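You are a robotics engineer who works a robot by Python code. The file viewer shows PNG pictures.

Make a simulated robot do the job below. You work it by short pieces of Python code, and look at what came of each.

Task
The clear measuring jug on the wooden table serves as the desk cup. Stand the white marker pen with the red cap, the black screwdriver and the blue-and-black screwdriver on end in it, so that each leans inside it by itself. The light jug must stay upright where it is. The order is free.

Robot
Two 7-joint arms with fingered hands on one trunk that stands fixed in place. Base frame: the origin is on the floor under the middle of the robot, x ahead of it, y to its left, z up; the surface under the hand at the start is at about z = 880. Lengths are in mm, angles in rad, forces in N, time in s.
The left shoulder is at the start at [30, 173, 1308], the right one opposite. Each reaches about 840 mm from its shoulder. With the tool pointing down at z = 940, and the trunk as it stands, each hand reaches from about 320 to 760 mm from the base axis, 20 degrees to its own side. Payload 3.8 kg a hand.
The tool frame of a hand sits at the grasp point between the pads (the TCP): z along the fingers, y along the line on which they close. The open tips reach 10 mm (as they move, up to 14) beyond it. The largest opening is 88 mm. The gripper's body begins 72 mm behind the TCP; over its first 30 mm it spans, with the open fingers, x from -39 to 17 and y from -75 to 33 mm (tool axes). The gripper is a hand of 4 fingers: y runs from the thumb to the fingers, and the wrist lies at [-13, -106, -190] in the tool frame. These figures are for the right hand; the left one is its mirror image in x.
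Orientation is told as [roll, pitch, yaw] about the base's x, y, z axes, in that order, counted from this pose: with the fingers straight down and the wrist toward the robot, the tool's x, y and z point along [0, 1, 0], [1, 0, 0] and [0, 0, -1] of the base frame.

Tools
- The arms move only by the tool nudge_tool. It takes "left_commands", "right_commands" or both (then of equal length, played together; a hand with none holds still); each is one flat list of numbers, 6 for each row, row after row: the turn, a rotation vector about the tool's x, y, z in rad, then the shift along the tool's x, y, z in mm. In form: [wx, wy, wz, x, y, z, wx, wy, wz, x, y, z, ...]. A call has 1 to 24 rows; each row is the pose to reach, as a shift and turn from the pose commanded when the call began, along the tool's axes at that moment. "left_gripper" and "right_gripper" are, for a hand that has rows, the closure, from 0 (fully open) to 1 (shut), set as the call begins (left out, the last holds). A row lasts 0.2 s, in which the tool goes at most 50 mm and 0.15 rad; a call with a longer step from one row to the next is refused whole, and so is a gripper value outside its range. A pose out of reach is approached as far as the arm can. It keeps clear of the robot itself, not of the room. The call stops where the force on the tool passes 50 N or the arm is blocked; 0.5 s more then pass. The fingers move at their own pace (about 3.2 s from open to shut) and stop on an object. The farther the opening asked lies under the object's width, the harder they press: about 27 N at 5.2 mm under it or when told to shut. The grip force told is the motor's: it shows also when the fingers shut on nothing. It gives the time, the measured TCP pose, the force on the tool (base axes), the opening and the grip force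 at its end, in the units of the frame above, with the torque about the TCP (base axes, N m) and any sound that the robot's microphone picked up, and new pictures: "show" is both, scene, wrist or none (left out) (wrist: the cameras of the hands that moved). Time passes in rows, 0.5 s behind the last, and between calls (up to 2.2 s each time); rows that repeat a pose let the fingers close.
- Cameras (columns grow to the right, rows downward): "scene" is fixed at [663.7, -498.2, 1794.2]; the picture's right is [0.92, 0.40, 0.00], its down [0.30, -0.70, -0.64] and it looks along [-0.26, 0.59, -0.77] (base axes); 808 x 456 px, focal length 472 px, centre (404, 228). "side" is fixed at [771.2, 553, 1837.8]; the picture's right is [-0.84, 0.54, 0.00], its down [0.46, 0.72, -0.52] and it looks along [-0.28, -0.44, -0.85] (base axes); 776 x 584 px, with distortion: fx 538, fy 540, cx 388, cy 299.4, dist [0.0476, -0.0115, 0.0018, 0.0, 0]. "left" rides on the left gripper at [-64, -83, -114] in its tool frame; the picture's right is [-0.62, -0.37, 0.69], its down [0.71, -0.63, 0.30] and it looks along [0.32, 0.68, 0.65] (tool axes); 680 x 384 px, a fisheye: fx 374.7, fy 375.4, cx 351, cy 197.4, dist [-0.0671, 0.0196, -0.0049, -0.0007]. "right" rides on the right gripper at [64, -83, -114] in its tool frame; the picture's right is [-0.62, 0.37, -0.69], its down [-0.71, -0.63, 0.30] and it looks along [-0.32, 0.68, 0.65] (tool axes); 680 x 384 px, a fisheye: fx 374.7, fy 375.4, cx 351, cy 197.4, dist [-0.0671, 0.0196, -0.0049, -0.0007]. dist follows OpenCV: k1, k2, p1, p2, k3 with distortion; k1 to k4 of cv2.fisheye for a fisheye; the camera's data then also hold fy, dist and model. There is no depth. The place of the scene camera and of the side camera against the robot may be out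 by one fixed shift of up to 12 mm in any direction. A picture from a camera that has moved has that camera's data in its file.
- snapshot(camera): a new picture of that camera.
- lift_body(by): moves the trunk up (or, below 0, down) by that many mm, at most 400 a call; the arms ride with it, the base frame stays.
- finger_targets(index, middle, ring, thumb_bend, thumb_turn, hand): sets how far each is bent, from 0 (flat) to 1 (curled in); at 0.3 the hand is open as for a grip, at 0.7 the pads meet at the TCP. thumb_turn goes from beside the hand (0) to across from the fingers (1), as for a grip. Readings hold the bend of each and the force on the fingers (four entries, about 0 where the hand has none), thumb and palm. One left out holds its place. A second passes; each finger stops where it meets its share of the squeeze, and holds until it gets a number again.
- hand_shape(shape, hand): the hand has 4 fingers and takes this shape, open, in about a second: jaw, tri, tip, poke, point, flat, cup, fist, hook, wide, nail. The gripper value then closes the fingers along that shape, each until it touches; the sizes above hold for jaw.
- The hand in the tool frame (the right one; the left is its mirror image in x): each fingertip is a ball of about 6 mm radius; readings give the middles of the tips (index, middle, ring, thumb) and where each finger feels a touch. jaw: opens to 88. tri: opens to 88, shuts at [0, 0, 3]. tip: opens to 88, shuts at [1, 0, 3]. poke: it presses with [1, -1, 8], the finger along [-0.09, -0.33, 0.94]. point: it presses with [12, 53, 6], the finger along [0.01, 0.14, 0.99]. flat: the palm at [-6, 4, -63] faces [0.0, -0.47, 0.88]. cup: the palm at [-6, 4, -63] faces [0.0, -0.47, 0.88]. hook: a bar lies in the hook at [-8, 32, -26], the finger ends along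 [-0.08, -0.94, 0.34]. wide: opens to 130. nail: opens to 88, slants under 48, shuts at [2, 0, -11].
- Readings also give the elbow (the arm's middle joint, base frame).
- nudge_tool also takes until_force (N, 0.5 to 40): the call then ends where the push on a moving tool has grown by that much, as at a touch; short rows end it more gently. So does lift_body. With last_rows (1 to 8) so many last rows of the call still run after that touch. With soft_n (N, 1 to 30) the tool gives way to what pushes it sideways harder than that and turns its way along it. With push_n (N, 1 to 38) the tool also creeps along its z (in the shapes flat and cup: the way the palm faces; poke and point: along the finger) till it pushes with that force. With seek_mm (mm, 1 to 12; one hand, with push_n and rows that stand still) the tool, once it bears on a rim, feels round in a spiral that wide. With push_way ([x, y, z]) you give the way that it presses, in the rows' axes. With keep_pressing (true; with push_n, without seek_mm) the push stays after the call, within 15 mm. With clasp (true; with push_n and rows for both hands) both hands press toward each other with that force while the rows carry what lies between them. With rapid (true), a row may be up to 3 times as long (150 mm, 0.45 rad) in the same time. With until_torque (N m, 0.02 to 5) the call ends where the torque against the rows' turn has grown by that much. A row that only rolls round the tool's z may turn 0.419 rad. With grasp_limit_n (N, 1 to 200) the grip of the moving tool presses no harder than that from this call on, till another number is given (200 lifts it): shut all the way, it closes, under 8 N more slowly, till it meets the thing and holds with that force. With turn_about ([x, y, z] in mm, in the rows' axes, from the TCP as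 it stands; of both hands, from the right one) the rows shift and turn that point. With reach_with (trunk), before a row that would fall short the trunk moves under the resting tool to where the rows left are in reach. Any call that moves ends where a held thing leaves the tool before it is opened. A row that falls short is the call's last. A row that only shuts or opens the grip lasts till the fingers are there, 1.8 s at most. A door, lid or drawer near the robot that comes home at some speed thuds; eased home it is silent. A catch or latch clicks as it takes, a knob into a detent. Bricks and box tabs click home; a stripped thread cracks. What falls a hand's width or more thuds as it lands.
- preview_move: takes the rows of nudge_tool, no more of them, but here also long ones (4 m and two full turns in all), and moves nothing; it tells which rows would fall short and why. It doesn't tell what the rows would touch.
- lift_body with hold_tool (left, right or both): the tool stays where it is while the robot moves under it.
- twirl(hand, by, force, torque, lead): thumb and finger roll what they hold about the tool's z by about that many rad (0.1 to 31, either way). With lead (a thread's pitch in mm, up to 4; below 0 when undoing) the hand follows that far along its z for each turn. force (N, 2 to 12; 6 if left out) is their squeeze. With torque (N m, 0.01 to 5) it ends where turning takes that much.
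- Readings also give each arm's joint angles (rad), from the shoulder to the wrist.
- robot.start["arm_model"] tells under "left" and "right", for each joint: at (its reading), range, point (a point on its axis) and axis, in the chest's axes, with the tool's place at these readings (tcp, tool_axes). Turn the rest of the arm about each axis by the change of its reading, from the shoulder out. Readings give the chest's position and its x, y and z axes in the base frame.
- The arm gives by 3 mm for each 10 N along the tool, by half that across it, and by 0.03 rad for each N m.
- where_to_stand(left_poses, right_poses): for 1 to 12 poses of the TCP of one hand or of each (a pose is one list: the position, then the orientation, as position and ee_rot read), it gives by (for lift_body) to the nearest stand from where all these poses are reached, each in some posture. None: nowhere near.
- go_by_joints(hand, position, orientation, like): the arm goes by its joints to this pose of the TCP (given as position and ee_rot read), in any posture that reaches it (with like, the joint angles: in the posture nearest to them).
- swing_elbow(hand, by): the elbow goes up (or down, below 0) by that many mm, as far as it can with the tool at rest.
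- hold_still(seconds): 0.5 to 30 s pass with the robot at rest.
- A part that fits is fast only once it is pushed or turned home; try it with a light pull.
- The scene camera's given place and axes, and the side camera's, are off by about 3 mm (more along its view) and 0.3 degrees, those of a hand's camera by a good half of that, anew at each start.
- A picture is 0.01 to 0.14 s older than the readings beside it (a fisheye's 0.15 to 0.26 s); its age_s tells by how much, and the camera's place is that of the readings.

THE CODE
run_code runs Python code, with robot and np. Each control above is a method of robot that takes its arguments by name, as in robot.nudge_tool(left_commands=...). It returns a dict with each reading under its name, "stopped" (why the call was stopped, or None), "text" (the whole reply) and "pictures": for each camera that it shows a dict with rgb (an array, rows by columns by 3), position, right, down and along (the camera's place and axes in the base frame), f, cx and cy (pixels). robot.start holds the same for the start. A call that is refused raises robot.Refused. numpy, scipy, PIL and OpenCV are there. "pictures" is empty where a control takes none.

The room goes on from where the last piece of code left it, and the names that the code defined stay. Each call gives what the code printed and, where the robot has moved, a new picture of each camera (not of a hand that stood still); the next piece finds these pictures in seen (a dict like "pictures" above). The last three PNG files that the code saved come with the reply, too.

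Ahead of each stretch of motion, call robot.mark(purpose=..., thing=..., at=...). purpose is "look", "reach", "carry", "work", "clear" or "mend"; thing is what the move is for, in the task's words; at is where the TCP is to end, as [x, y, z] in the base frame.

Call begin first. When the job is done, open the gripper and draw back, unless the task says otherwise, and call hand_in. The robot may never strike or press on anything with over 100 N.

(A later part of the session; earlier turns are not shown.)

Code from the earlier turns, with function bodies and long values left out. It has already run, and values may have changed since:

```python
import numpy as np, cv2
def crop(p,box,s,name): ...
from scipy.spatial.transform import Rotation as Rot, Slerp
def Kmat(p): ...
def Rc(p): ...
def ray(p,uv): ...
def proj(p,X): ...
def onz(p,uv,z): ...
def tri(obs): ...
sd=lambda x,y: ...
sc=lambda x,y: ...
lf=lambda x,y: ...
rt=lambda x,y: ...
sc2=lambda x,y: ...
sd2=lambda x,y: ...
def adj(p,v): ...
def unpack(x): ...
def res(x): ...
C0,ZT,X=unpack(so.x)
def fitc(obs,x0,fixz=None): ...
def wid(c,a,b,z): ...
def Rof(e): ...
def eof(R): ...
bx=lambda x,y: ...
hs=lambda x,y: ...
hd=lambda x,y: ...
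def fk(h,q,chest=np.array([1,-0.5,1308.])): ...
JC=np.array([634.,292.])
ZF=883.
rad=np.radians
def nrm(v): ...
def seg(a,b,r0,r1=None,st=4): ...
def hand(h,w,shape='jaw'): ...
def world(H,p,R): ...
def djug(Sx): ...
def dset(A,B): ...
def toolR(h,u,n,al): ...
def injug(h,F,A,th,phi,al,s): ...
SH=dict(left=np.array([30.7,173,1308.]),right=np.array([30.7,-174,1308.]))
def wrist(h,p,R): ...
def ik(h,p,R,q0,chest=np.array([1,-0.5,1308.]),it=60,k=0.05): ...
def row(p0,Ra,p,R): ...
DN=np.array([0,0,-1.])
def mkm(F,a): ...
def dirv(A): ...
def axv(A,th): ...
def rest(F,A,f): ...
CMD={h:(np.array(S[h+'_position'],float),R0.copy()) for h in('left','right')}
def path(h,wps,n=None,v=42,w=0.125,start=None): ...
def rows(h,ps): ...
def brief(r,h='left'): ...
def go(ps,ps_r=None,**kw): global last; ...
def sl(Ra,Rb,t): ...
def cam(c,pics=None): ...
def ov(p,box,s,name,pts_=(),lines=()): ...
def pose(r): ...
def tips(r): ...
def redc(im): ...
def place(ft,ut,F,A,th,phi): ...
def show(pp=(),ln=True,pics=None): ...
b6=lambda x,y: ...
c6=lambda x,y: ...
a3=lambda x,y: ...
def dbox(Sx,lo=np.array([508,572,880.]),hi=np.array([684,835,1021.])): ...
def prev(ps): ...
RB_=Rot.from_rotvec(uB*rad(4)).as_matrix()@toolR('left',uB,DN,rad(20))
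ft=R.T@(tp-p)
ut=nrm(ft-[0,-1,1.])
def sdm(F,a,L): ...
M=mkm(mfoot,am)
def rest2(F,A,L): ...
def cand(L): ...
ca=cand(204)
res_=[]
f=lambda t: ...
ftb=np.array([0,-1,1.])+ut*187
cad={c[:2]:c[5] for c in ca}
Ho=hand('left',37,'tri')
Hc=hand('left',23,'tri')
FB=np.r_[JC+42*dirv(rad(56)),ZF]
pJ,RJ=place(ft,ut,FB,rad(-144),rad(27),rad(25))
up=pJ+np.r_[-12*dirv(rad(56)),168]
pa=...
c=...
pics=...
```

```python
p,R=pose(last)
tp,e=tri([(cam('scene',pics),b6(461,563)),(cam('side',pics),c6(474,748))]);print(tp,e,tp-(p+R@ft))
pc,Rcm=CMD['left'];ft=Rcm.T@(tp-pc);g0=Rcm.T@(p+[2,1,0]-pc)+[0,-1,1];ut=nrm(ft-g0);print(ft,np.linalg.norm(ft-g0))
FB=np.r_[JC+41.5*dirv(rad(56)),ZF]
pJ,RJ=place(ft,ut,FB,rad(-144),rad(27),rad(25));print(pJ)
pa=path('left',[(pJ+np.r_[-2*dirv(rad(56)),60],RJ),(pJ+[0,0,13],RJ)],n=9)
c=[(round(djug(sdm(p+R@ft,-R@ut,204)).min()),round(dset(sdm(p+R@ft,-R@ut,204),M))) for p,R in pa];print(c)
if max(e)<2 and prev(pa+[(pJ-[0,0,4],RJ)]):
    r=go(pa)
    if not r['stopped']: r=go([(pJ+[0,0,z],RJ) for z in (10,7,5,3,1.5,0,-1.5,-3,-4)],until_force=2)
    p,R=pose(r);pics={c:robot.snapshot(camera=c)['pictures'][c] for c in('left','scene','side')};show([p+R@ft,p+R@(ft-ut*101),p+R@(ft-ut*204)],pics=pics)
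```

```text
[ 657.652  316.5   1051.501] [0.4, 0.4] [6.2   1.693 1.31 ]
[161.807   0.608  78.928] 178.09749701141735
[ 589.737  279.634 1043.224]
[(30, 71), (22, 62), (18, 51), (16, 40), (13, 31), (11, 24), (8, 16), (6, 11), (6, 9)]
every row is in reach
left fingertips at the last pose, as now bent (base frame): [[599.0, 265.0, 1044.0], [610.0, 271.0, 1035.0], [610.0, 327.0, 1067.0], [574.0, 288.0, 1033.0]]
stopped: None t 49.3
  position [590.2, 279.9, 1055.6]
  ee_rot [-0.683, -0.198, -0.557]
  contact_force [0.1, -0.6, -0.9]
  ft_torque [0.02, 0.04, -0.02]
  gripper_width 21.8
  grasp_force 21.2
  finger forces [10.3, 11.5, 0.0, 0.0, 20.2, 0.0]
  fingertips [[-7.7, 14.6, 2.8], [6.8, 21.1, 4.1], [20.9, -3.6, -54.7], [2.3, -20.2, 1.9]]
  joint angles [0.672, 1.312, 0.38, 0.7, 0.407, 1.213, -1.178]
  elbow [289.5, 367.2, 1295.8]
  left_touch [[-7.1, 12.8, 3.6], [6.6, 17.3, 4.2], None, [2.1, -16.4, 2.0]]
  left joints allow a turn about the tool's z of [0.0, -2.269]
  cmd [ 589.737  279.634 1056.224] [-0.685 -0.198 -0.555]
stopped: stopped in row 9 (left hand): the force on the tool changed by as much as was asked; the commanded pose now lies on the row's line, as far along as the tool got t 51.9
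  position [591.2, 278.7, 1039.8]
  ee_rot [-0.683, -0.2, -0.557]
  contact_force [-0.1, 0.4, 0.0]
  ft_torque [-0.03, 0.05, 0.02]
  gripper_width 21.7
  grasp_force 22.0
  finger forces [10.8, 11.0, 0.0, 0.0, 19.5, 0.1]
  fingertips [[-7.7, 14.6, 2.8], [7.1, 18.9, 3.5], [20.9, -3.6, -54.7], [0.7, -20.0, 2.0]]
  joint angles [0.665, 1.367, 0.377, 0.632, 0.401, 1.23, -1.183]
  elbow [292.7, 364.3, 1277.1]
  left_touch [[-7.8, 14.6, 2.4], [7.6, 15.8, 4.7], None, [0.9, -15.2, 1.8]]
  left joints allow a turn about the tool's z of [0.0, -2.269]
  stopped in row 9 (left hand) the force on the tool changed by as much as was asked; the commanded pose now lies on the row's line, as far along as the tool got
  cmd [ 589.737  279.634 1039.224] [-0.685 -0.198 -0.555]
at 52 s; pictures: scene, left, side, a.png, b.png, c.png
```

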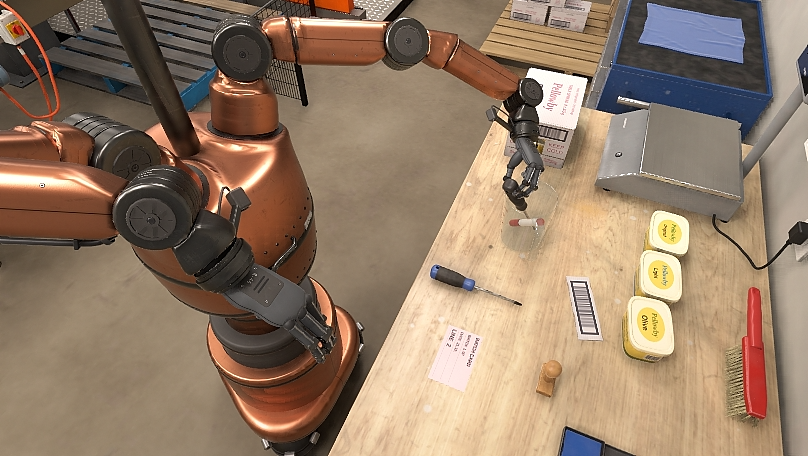

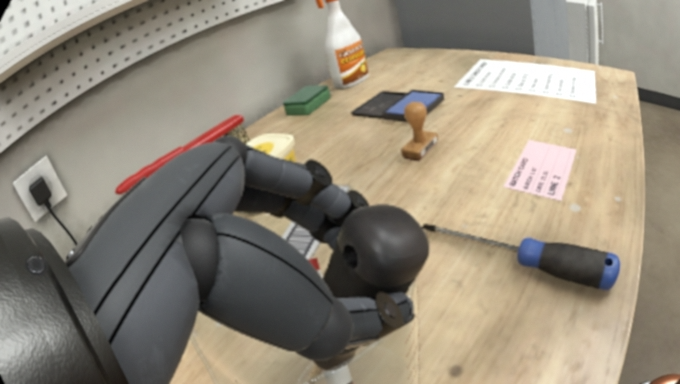

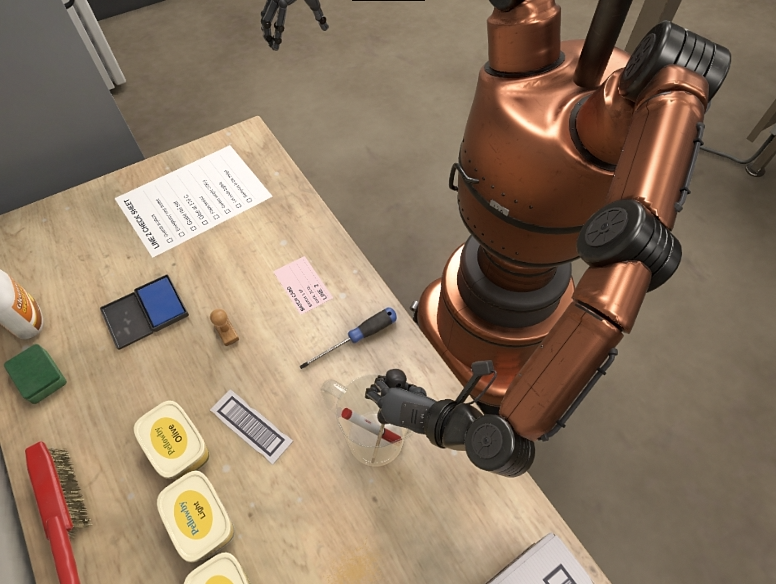

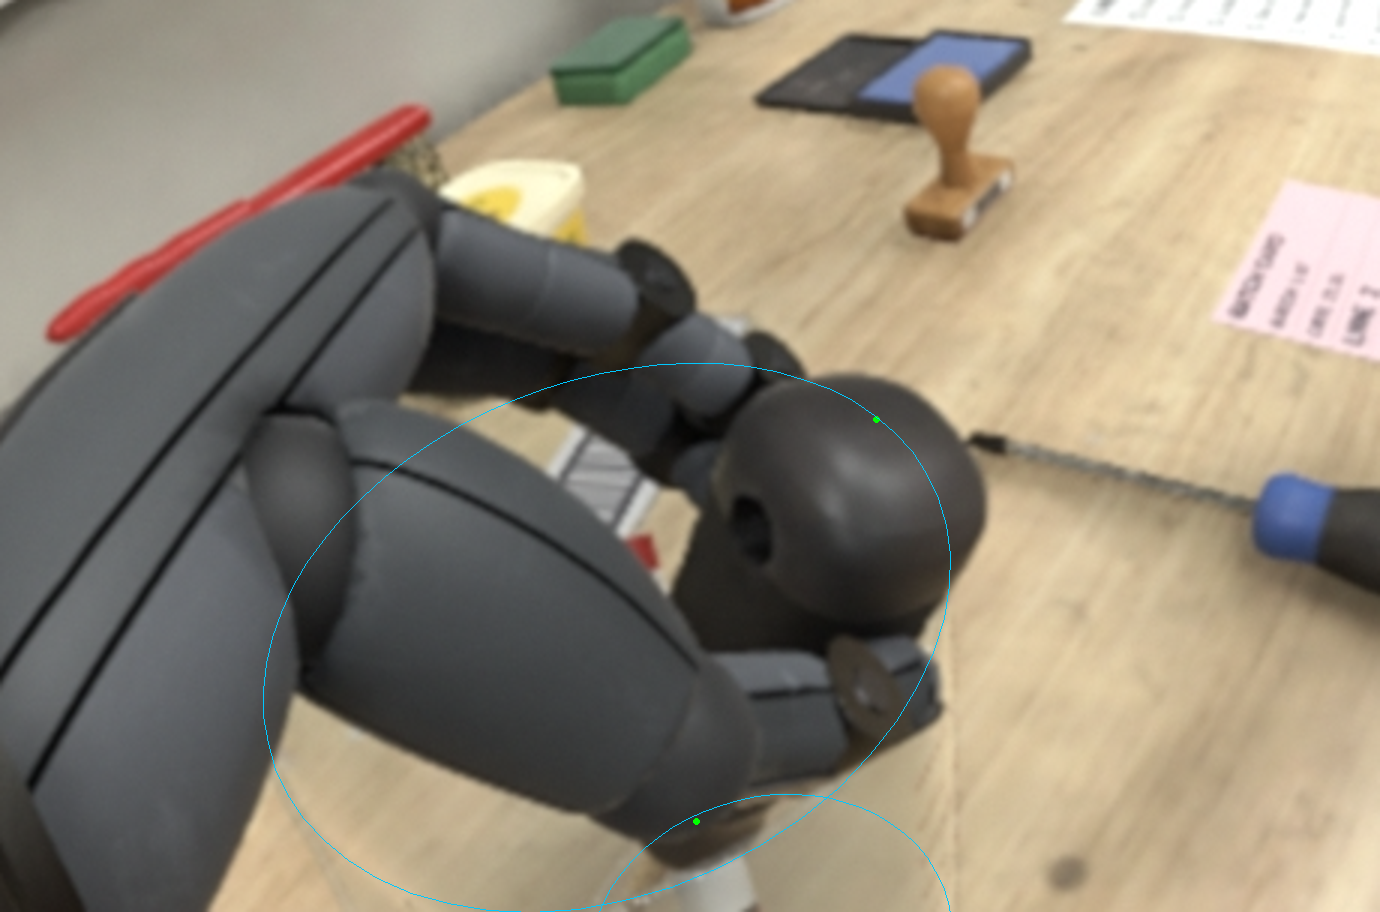

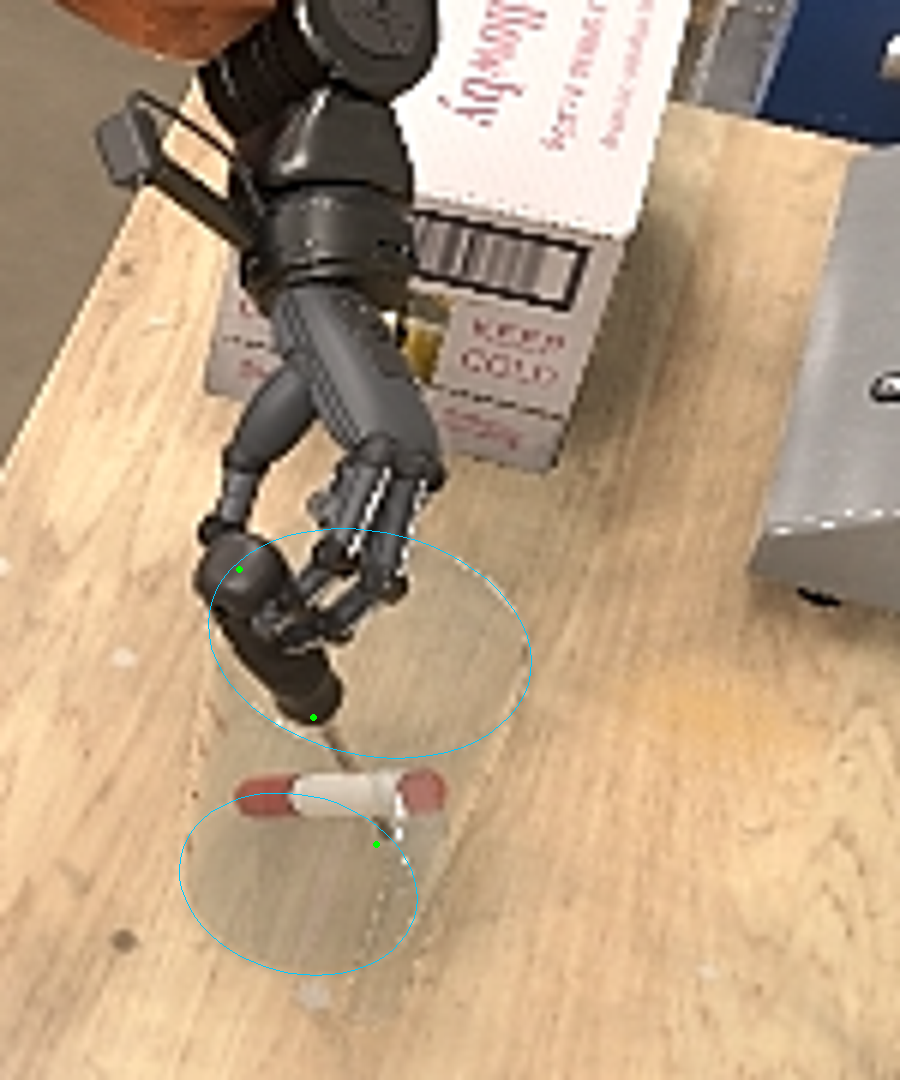

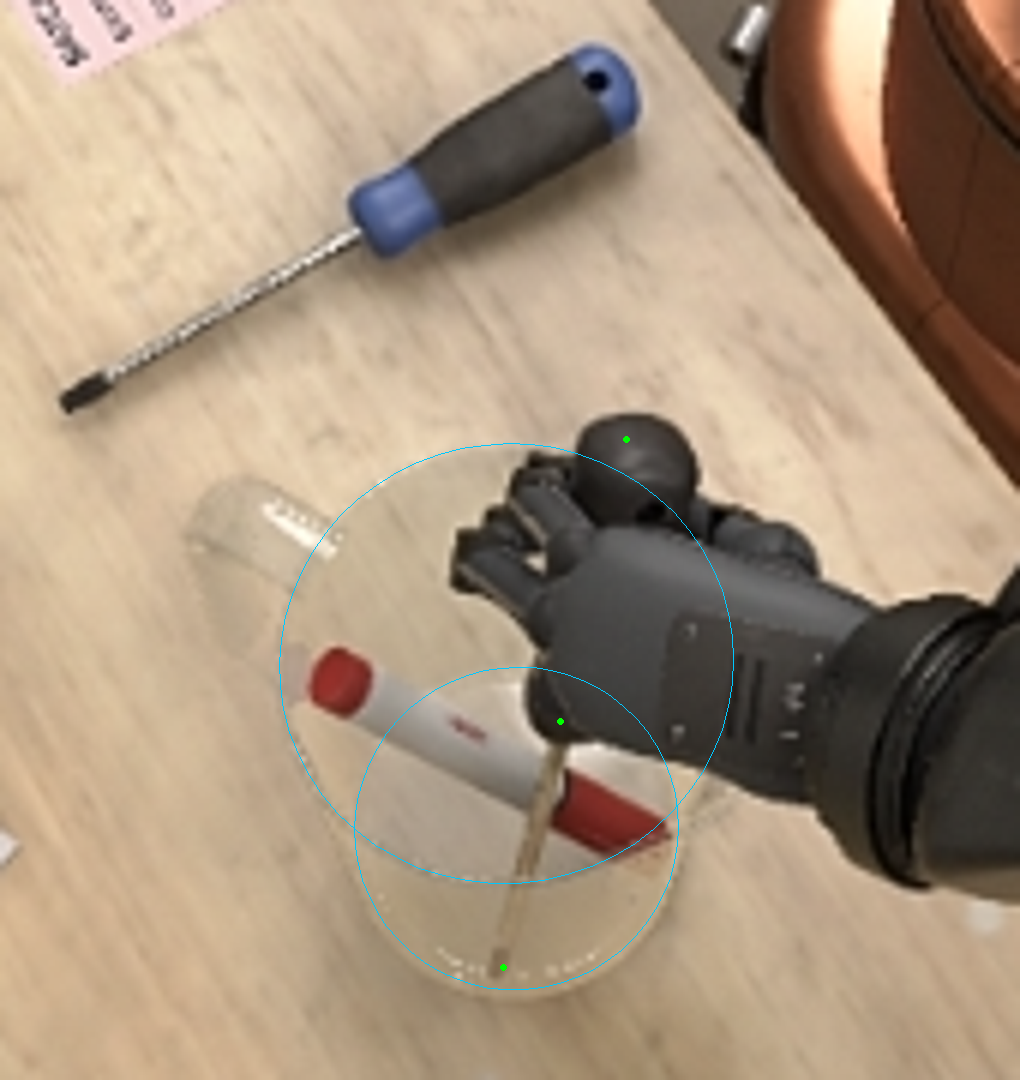

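```python
p0,Rk=CMD['left'];out=p0-Rk[:,2]*45+[0,0,22]
robot.mark(purpose='clear',thing='black screwdriver',at=[float(x) for x in out])
r=go([CMD['left']],left_gripper=0.56)
pics={c:robot.snapshot(camera=c)['pictures'][c] for c in('left','scene','side')};show(pics=pics)
```

```text
stopped: None t 53.2
  position [590.9, 279.6, 1040.4]
  ee_rot [-0.69, -0.195, -0.556]
  contact_force [0.0, -0.3, 0.5]
  ft_torque [-0.01, 0.0, -0.01]
  gripper_width 40.0
  grasp_force 0.1
  finger forces [0.1, 0.0, 0.0, 0.0, 0.0, 0.1]
  fingertips [[-7.3, 24.9, 3.1], [6.9, 25.2, 2.5], [20.7, -5.4, -46.8], [0.8, -27.4, 2.2]]
  joint angles [0.661, 1.374, 0.374, 0.616, 0.4, 1.244, -1.173]
  elbow [291.7, 359.5, 1274.1]
  left_mean force [-0.45, -0.02, 0.87]
  right_mean force [-0.01, -0.02, 0.02]
  left joints allow a turn about the tool's z of [0.0, -2.269]
  cmd [ 591.2  278.7 1039.8] [-0.683 -0.2   -0.557]
at 53 s; pictures: scene, left, side, a.png, b.png, c.png
```

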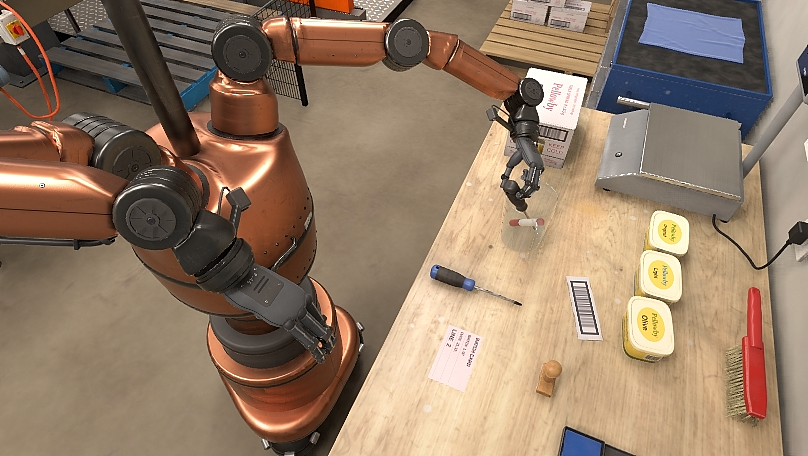

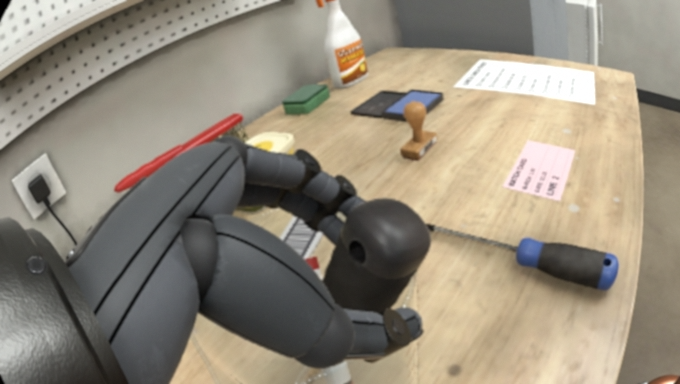

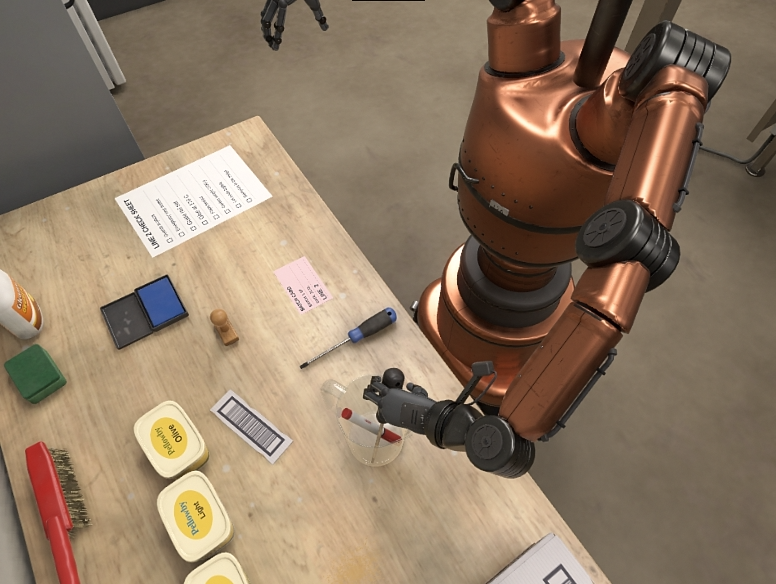

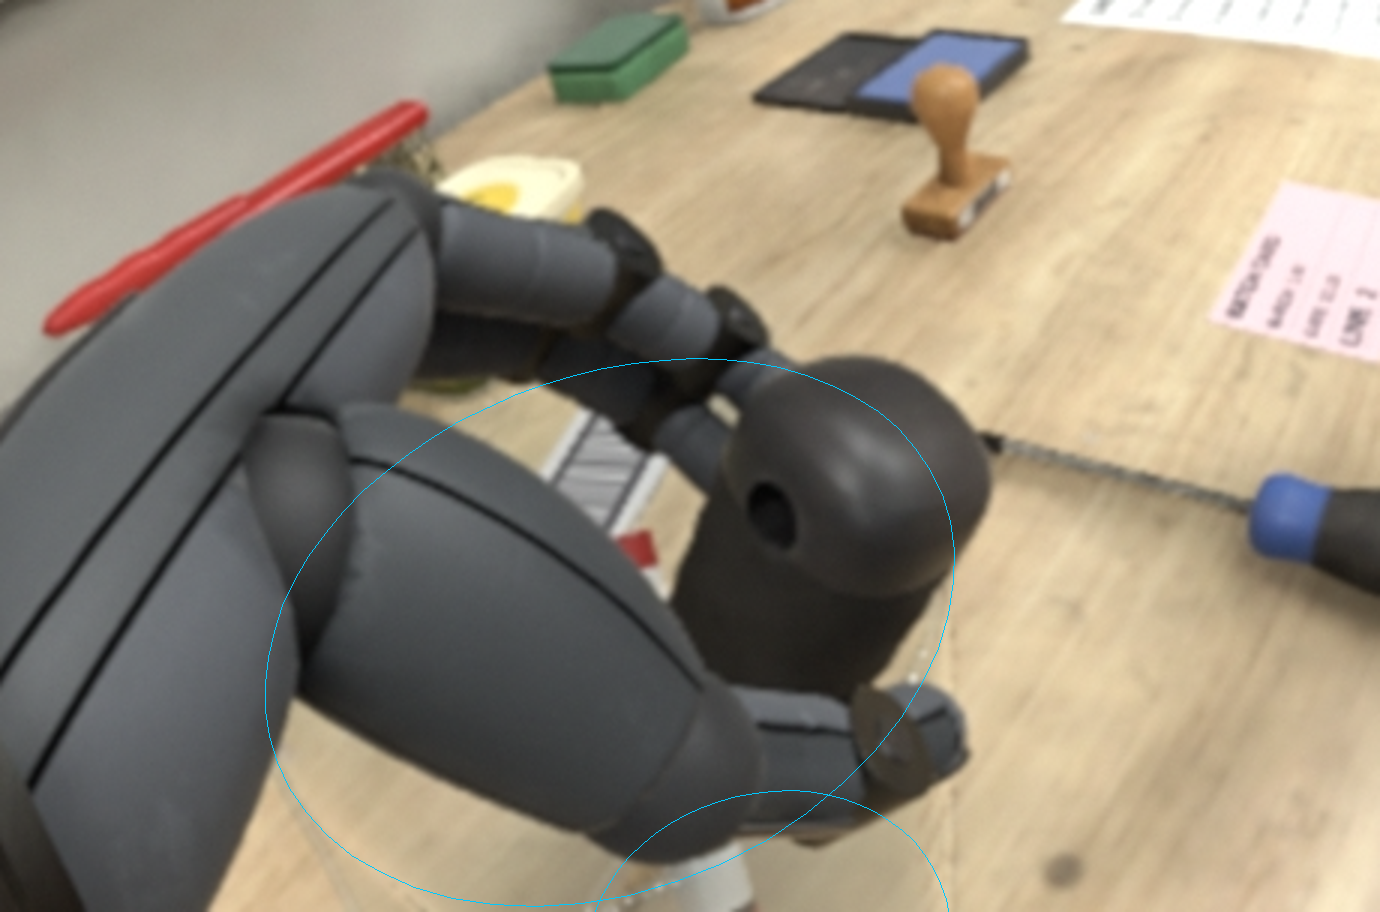

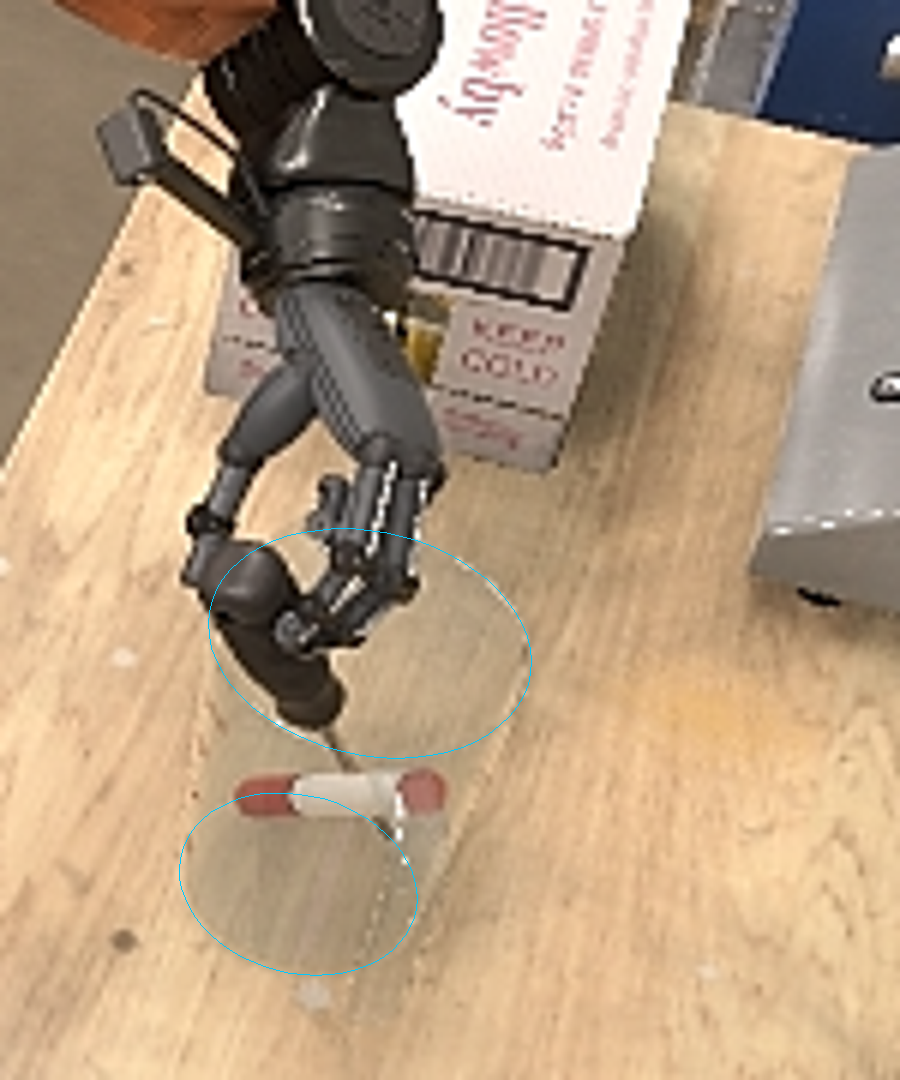

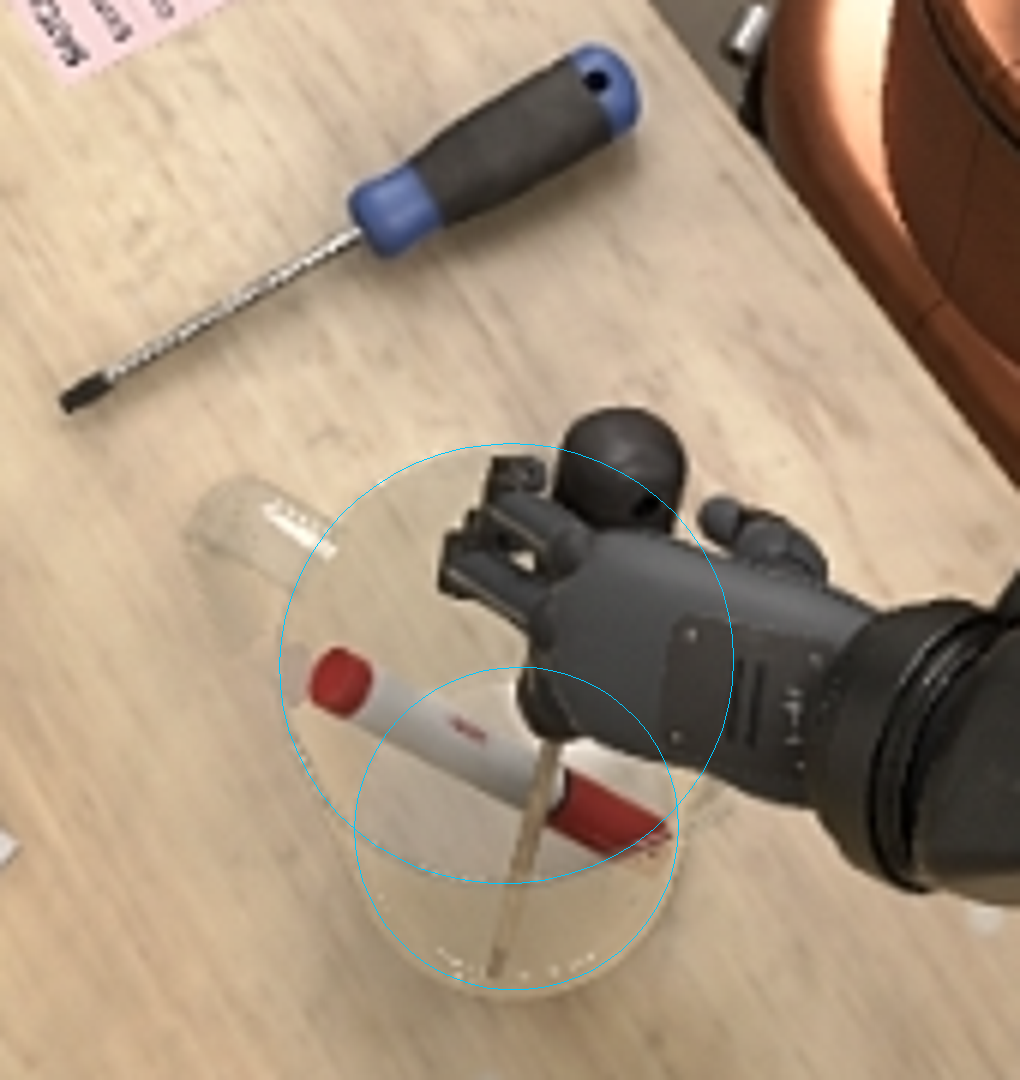

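```python
bt,e=tri([(cam('scene',pics),b6(240,570)),(cam('side',pics),c6(627,447))]);tp=onz(cam('side',pics),c6(493,978),ZF);a1=nrm(bt-tp);print(bt,e,tp,np.linalg.norm(bt-tp),np.degrees(np.arccos(a1[2])))
S1=sdm(tp,a1,204)
bU=np.array([471.6,101.8,896.6]);tU=X['bluetip'];uU=nrm(tU-bU)
RU=Rot.from_rotvec(uU*rad(2)).as_matrix()@toolR('left',uU,DN,rad(17))
gU=bU+uU*29-1.5*RU[:,2];print(gU)
p0,Rk=CMD['left'];out=p0-Rk[:,2]*22+a1*30+[0,0,38]
p1=path('left',[(p0-Rk[:,2]*16+a1*12,Rk),(out,Rk)],n=6)
p2=path('left',[(np.array([535,185,1085.]),sl(Rk,RU,.5)),(gU+[0,0,44],RU)],start=(out,Rk))
H1=hand('left',40,'tri');H2=hand('left',54,'tri')
c1=[(round(djug(world(H1,*x)).min()),round(dset(world(H1,*x),S1))) for x in [(p0,Rk)]+p1];c2=[(round(djug(world(H2,*x)).min()),round(dset(world(H2,*x),S1))) for x in p2+[(gU,RU)]];print(out,c1,c2)
if prev(p1+p2+[(gU,RU)]) and np.min(c2)>18 and len(p2)<=24:
    robot.mark(purpose='clear',thing='black screwdriver',at=[float(x) for x in out])
    r=go(p1)
    if not r['stopped']:
        robot.mark(purpose='reach',thing='blue-and-black screwdriver',at=[float(x) for x in gU])
        r=go(p2,left_gripper=0.41)
        pics={c:robot.snapshot(camera=c)['pictures'][c] for c in('left','scene','side')};show([bU,tU,X['bluehole'],X['blueneck']],pics=pics)
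```

```text
[ 583.974  272.269 1059.727] [0.1, 0.1] [663.792 327.052 883.   ] 201.50544613634426 28.713513746759144
[500.196 101.556 896.415]
[ 583.779  284.122 1120.836] [(2, 4), (8, 4), (21, 6), (41, 17), (61, 32), (75, 44), (82, 50)] [(82, 52), (82, 51), (81, 51), (81, 52), (82, 54), (84, 61), (89, 71), (92, 82), (97, 84), (104, 85), (102, 92), (107, 89), (109, 89), (85, 73)]
every row is in reach
left fingertips at the last pose, as now bent (base frame): [[493.0, 76.0, 892.0], [506.0, 76.0, 895.0], [508.0, 106.0, 948.0], [500.0, 129.0, 896.0]]
stopped: None t 54.9
  position [584.2, 283.2, 1120.1]
  ee_rot [-0.69, -0.194, -0.554]
  contact_force [-0.3, -0.3, -0.1]
  ft_torque [-0.01, 0.0, 0.01]
  gripper_width 40.0
  grasp_force 0.1
  finger forces [0.0, 0.0, 0.0, 0.1, 0.0, 0.0]
  fingertips [[-7.3, 24.9, 3.1], [6.9, 25.2, 2.5], [20.7, -5.4, -46.8], [0.4, -25.7, 2.6]]
  joint angles [0.684, 1.136, 0.396, 0.864, 0.419, 1.201, -1.121]
  elbow [275.8, 380.0, 1348.5]
  left joints allow a turn about the tool's z of [0.175, -2.269]
  cmd [ 583.779  284.122 1120.836] [-0.683 -0.2   -0.557]
stopped: None t 57.8
  position [499.7, 100.6, 938.0]
  ee_rot [0.232, 0.031, -1.578]
  contact_force [-0.3, 0.9, 0.4]
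  ft_torque [0.01, 0.01, 0.01]
  gripper_width 50.3
  grasp_force 0.0
  finger forces [0.0, 0.1, 0.0, 0.0, 0.0, 0.1]
  fingertips [[-7.0, 31.0, 2.9], [6.6, 32.1, 4.0], [20.7, -5.4, -46.8], [0.9, -32.0, 2.3]]
  joint angles [0.476, 1.182, 0.377, 1.641, -0.105, 0.264, -1.932]
  elbow [313.5, 324.8, 1351.7]
  left joints allow a turn about the tool's z of [2.618, -6.283]
  cmd [500.196 101.556 940.415] [ 0.24   0.035 -1.58 ]
at 58 s; pictures: scene, left, side, a.png, b.png, c.png
```

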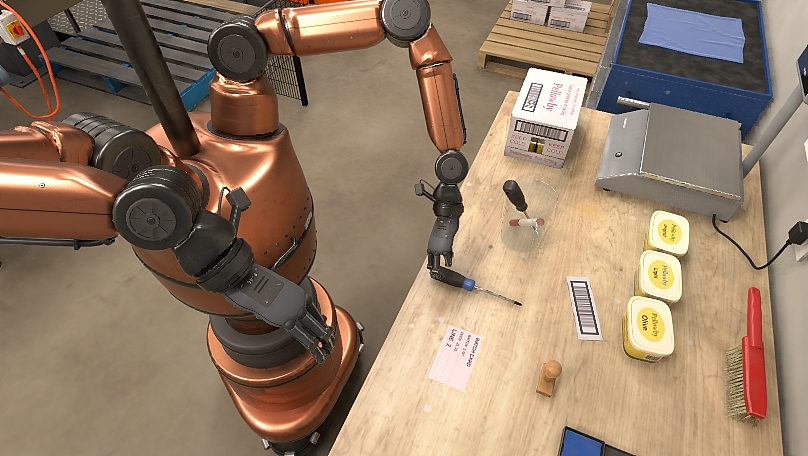

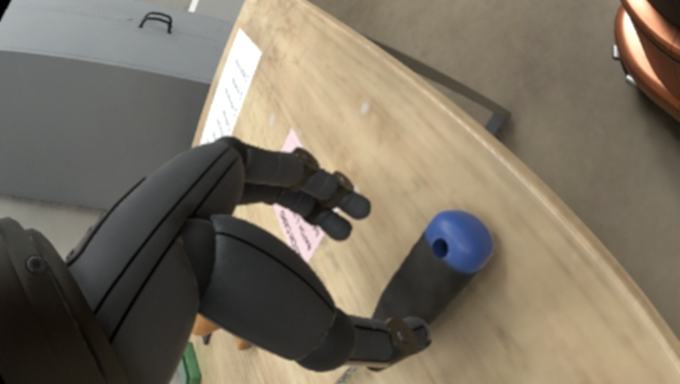

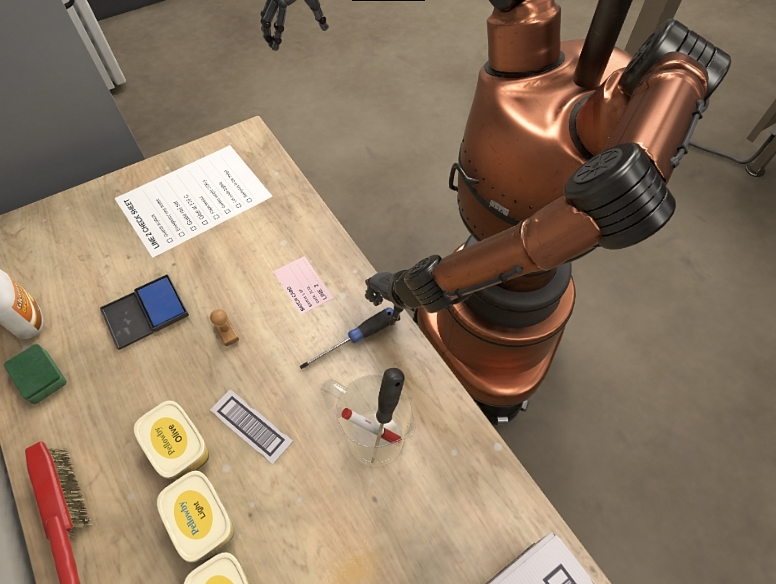

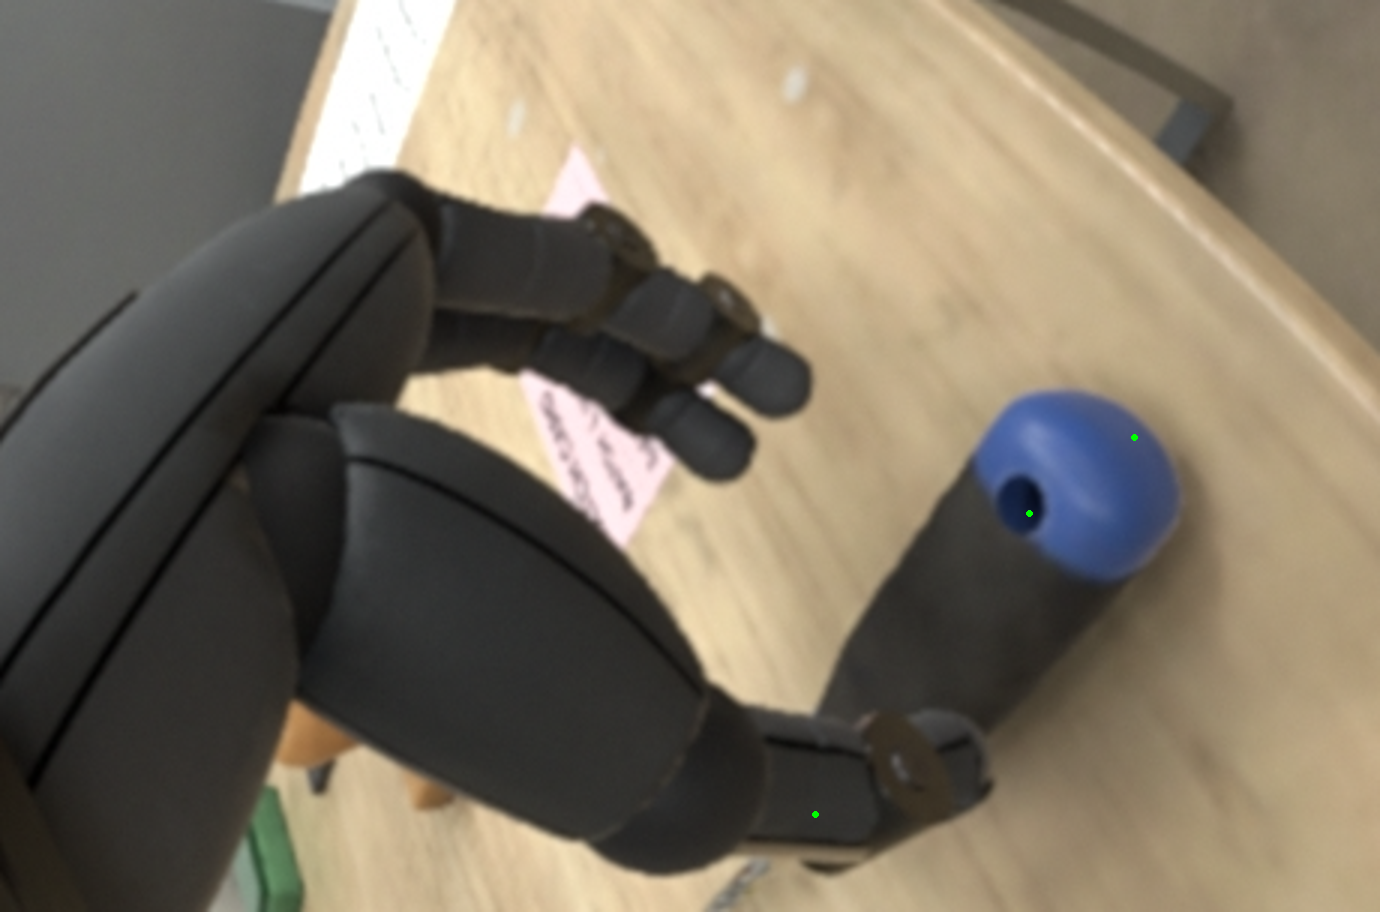

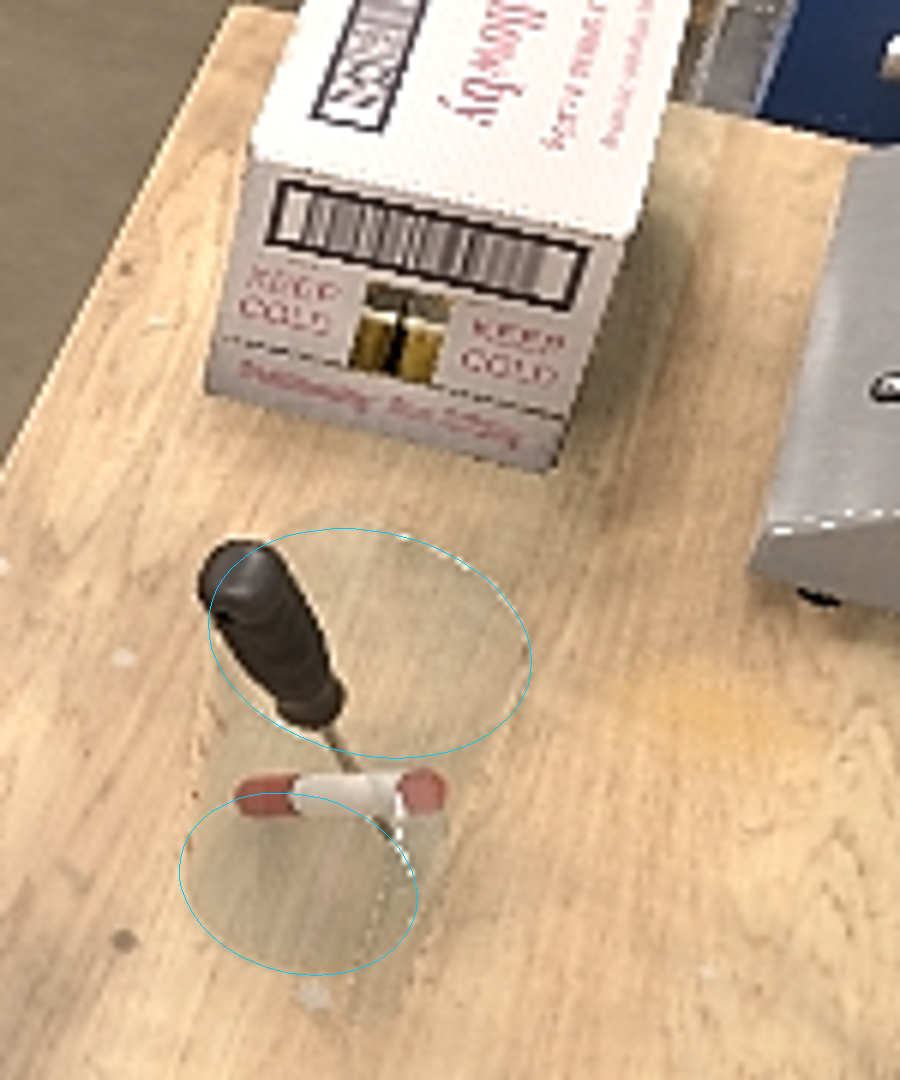

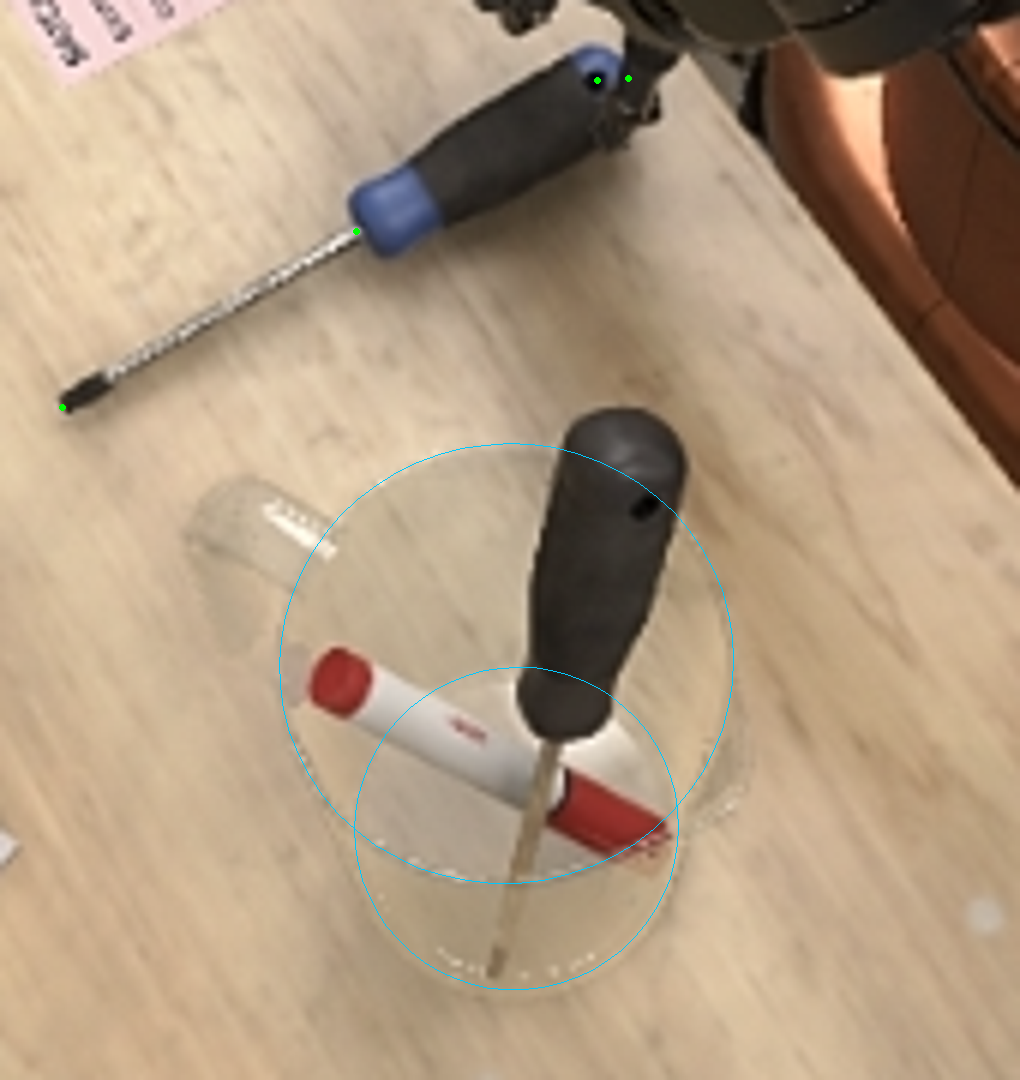

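```python
gU=np.array([500.,101.8,896.4])
r=go(path('left',[(gU,RU)],n=6));print(tips(r))
if not r['stopped']:
    r=go([CMD['left']],left_gripper=1.0,grasp_limit_n=22);print(tips(r))
    ff=r['left_finger forces']
    if min(ff[0],ff[1],ff[4])>3 and r['left_gripper_width']>20:
        robot.mark(purpose='carry',thing='blue-and-black screwdriver',at=[670.,265.,1048.])
        pgU,RgU=pose(last)
        r=go([(gU+d,RU) for d in np.array([[0,0,4],[0,0,13],[0,0,25],[0,0,35],[0,0,40]])])
        pics={c:robot.snapshot(camera=c)['pictures'][c] for c in('left','scene','side')}
        p,R=pose(r);pp=[p+R@RgU.T@(x-pgU) for x in(bU,tU,X['blueneck'])]
        ov(cam('left',pics),(240,150,480,384),4,'a.png',pp)
        ov(cam('scene',pics),(420,230,540,320),8,'b.png',pp)
        ov(cam('side',pics),(280,260,440,390),6,'c.png',pp)
```

```text
stopped: None t 59.3
  position [499.1, 101.9, 896.7]
  ee_rot [0.23, 0.031, -1.574]
  contact_force [0.0, 0.9, -0.1]
  ft_torque [0.0, -0.01, 0.03]
  gripper_width 50.3
  grasp_force 0.1
  finger forces [0.0, 0.0, 0.0, 0.0, 0.0, 0.1]
  fingertips [[-7.0, 31.0, 2.9], [6.6, 32.1, 4.0], [20.7, -5.4, -46.8], [0.9, -32.0, 2.3]]
  joint angles [0.503, 1.297, 0.374, 1.552, -0.138, 0.253, -1.967]
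  elbow [319.4, 327.6, 1312.8]
  left joints allow a turn about the tool's z of [2.618, -6.283]
  cmd [500.  101.8 896.4] [ 0.24   0.035 -1.58 ]
[[492.847  71.072 891.322]
 [506.336  69.866 893.316]
 [508.598 105.708 947.13 ]
 [500.603 133.943 895.659]]
stopped: None t 61.4
  position [499.1, 101.7, 897.0]
  ee_rot [0.23, 0.031, -1.576]
  contact_force [-1.4, 0.0, -0.4]
  ft_torque [-0.04, 0.01, 0.01]
  gripper_width 26.1
  grasp_force 15.4
  finger forces [6.3, 8.2, 0.0, 0.0, 13.5, 0.0]
  fingertips [[-8.2, 15.6, 2.2], [6.3, 19.1, 2.7], [21.4, -5.5, -51.8], [0.5, -21.2, 1.1]]
  joint angles [0.503, 1.297, 0.374, 1.553, -0.138, 0.253, -1.967]
  elbow [319.4, 327.6, 1312.8]
  left_mean force [0.05, -0.25, -0.04]
  left_touch [[-8.2, 13.2, 2.8], [6.7, 16.5, 4.3], None, [0.1, -17.3, 0.9]]
  right_mean force [0.02, 0.01, -0.12]
  left joints allow a turn about the tool's z of [2.618, -6.283]
  cmd [500.  101.8 896.4] [ 0.24   0.035 -1.58 ]
[[491.537  86.271 892.507]
 [505.75   82.611 895.216]
 [508.147 105.436 952.459]
 [499.948 122.915 896.701]]
stopped: None t 62.9
  position [500.2, 101.3, 936.4]
  ee_rot [0.228, 0.031, -1.576]
  contact_force [-0.6, -0.3, -1.0]
  ft_torque [-0.04, 0.04, 0.02]
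  gripper_width 22.1
  grasp_force 21.7
  finger forces [10.0, 11.8, 0.0, 0.1, 20.2, 0.0]
  fingertips [[-6.6, 13.0, 2.8], [6.2, 18.7, 3.0], [21.2, -3.2, -55.5], [-0.3, -20.2, 1.9]]
  joint angles [0.483, 1.187, 0.382, 1.635, -0.124, 0.267, -1.92]
  elbow [314.2, 328.9, 1346.9]
  left_touch [[-7.8, 13.2, 2.2], [6.8, 16.8, 3.7], None, [0.1, -16.2, 1.6]]
  left joints allow a turn about the tool's z of [2.618, -6.283]
  cmd [500.  101.8 936.4] [ 0.24   0.035 -1.58 ]
at 63 s; pictures: scene, left, side, a.png, b.png, c.png
```

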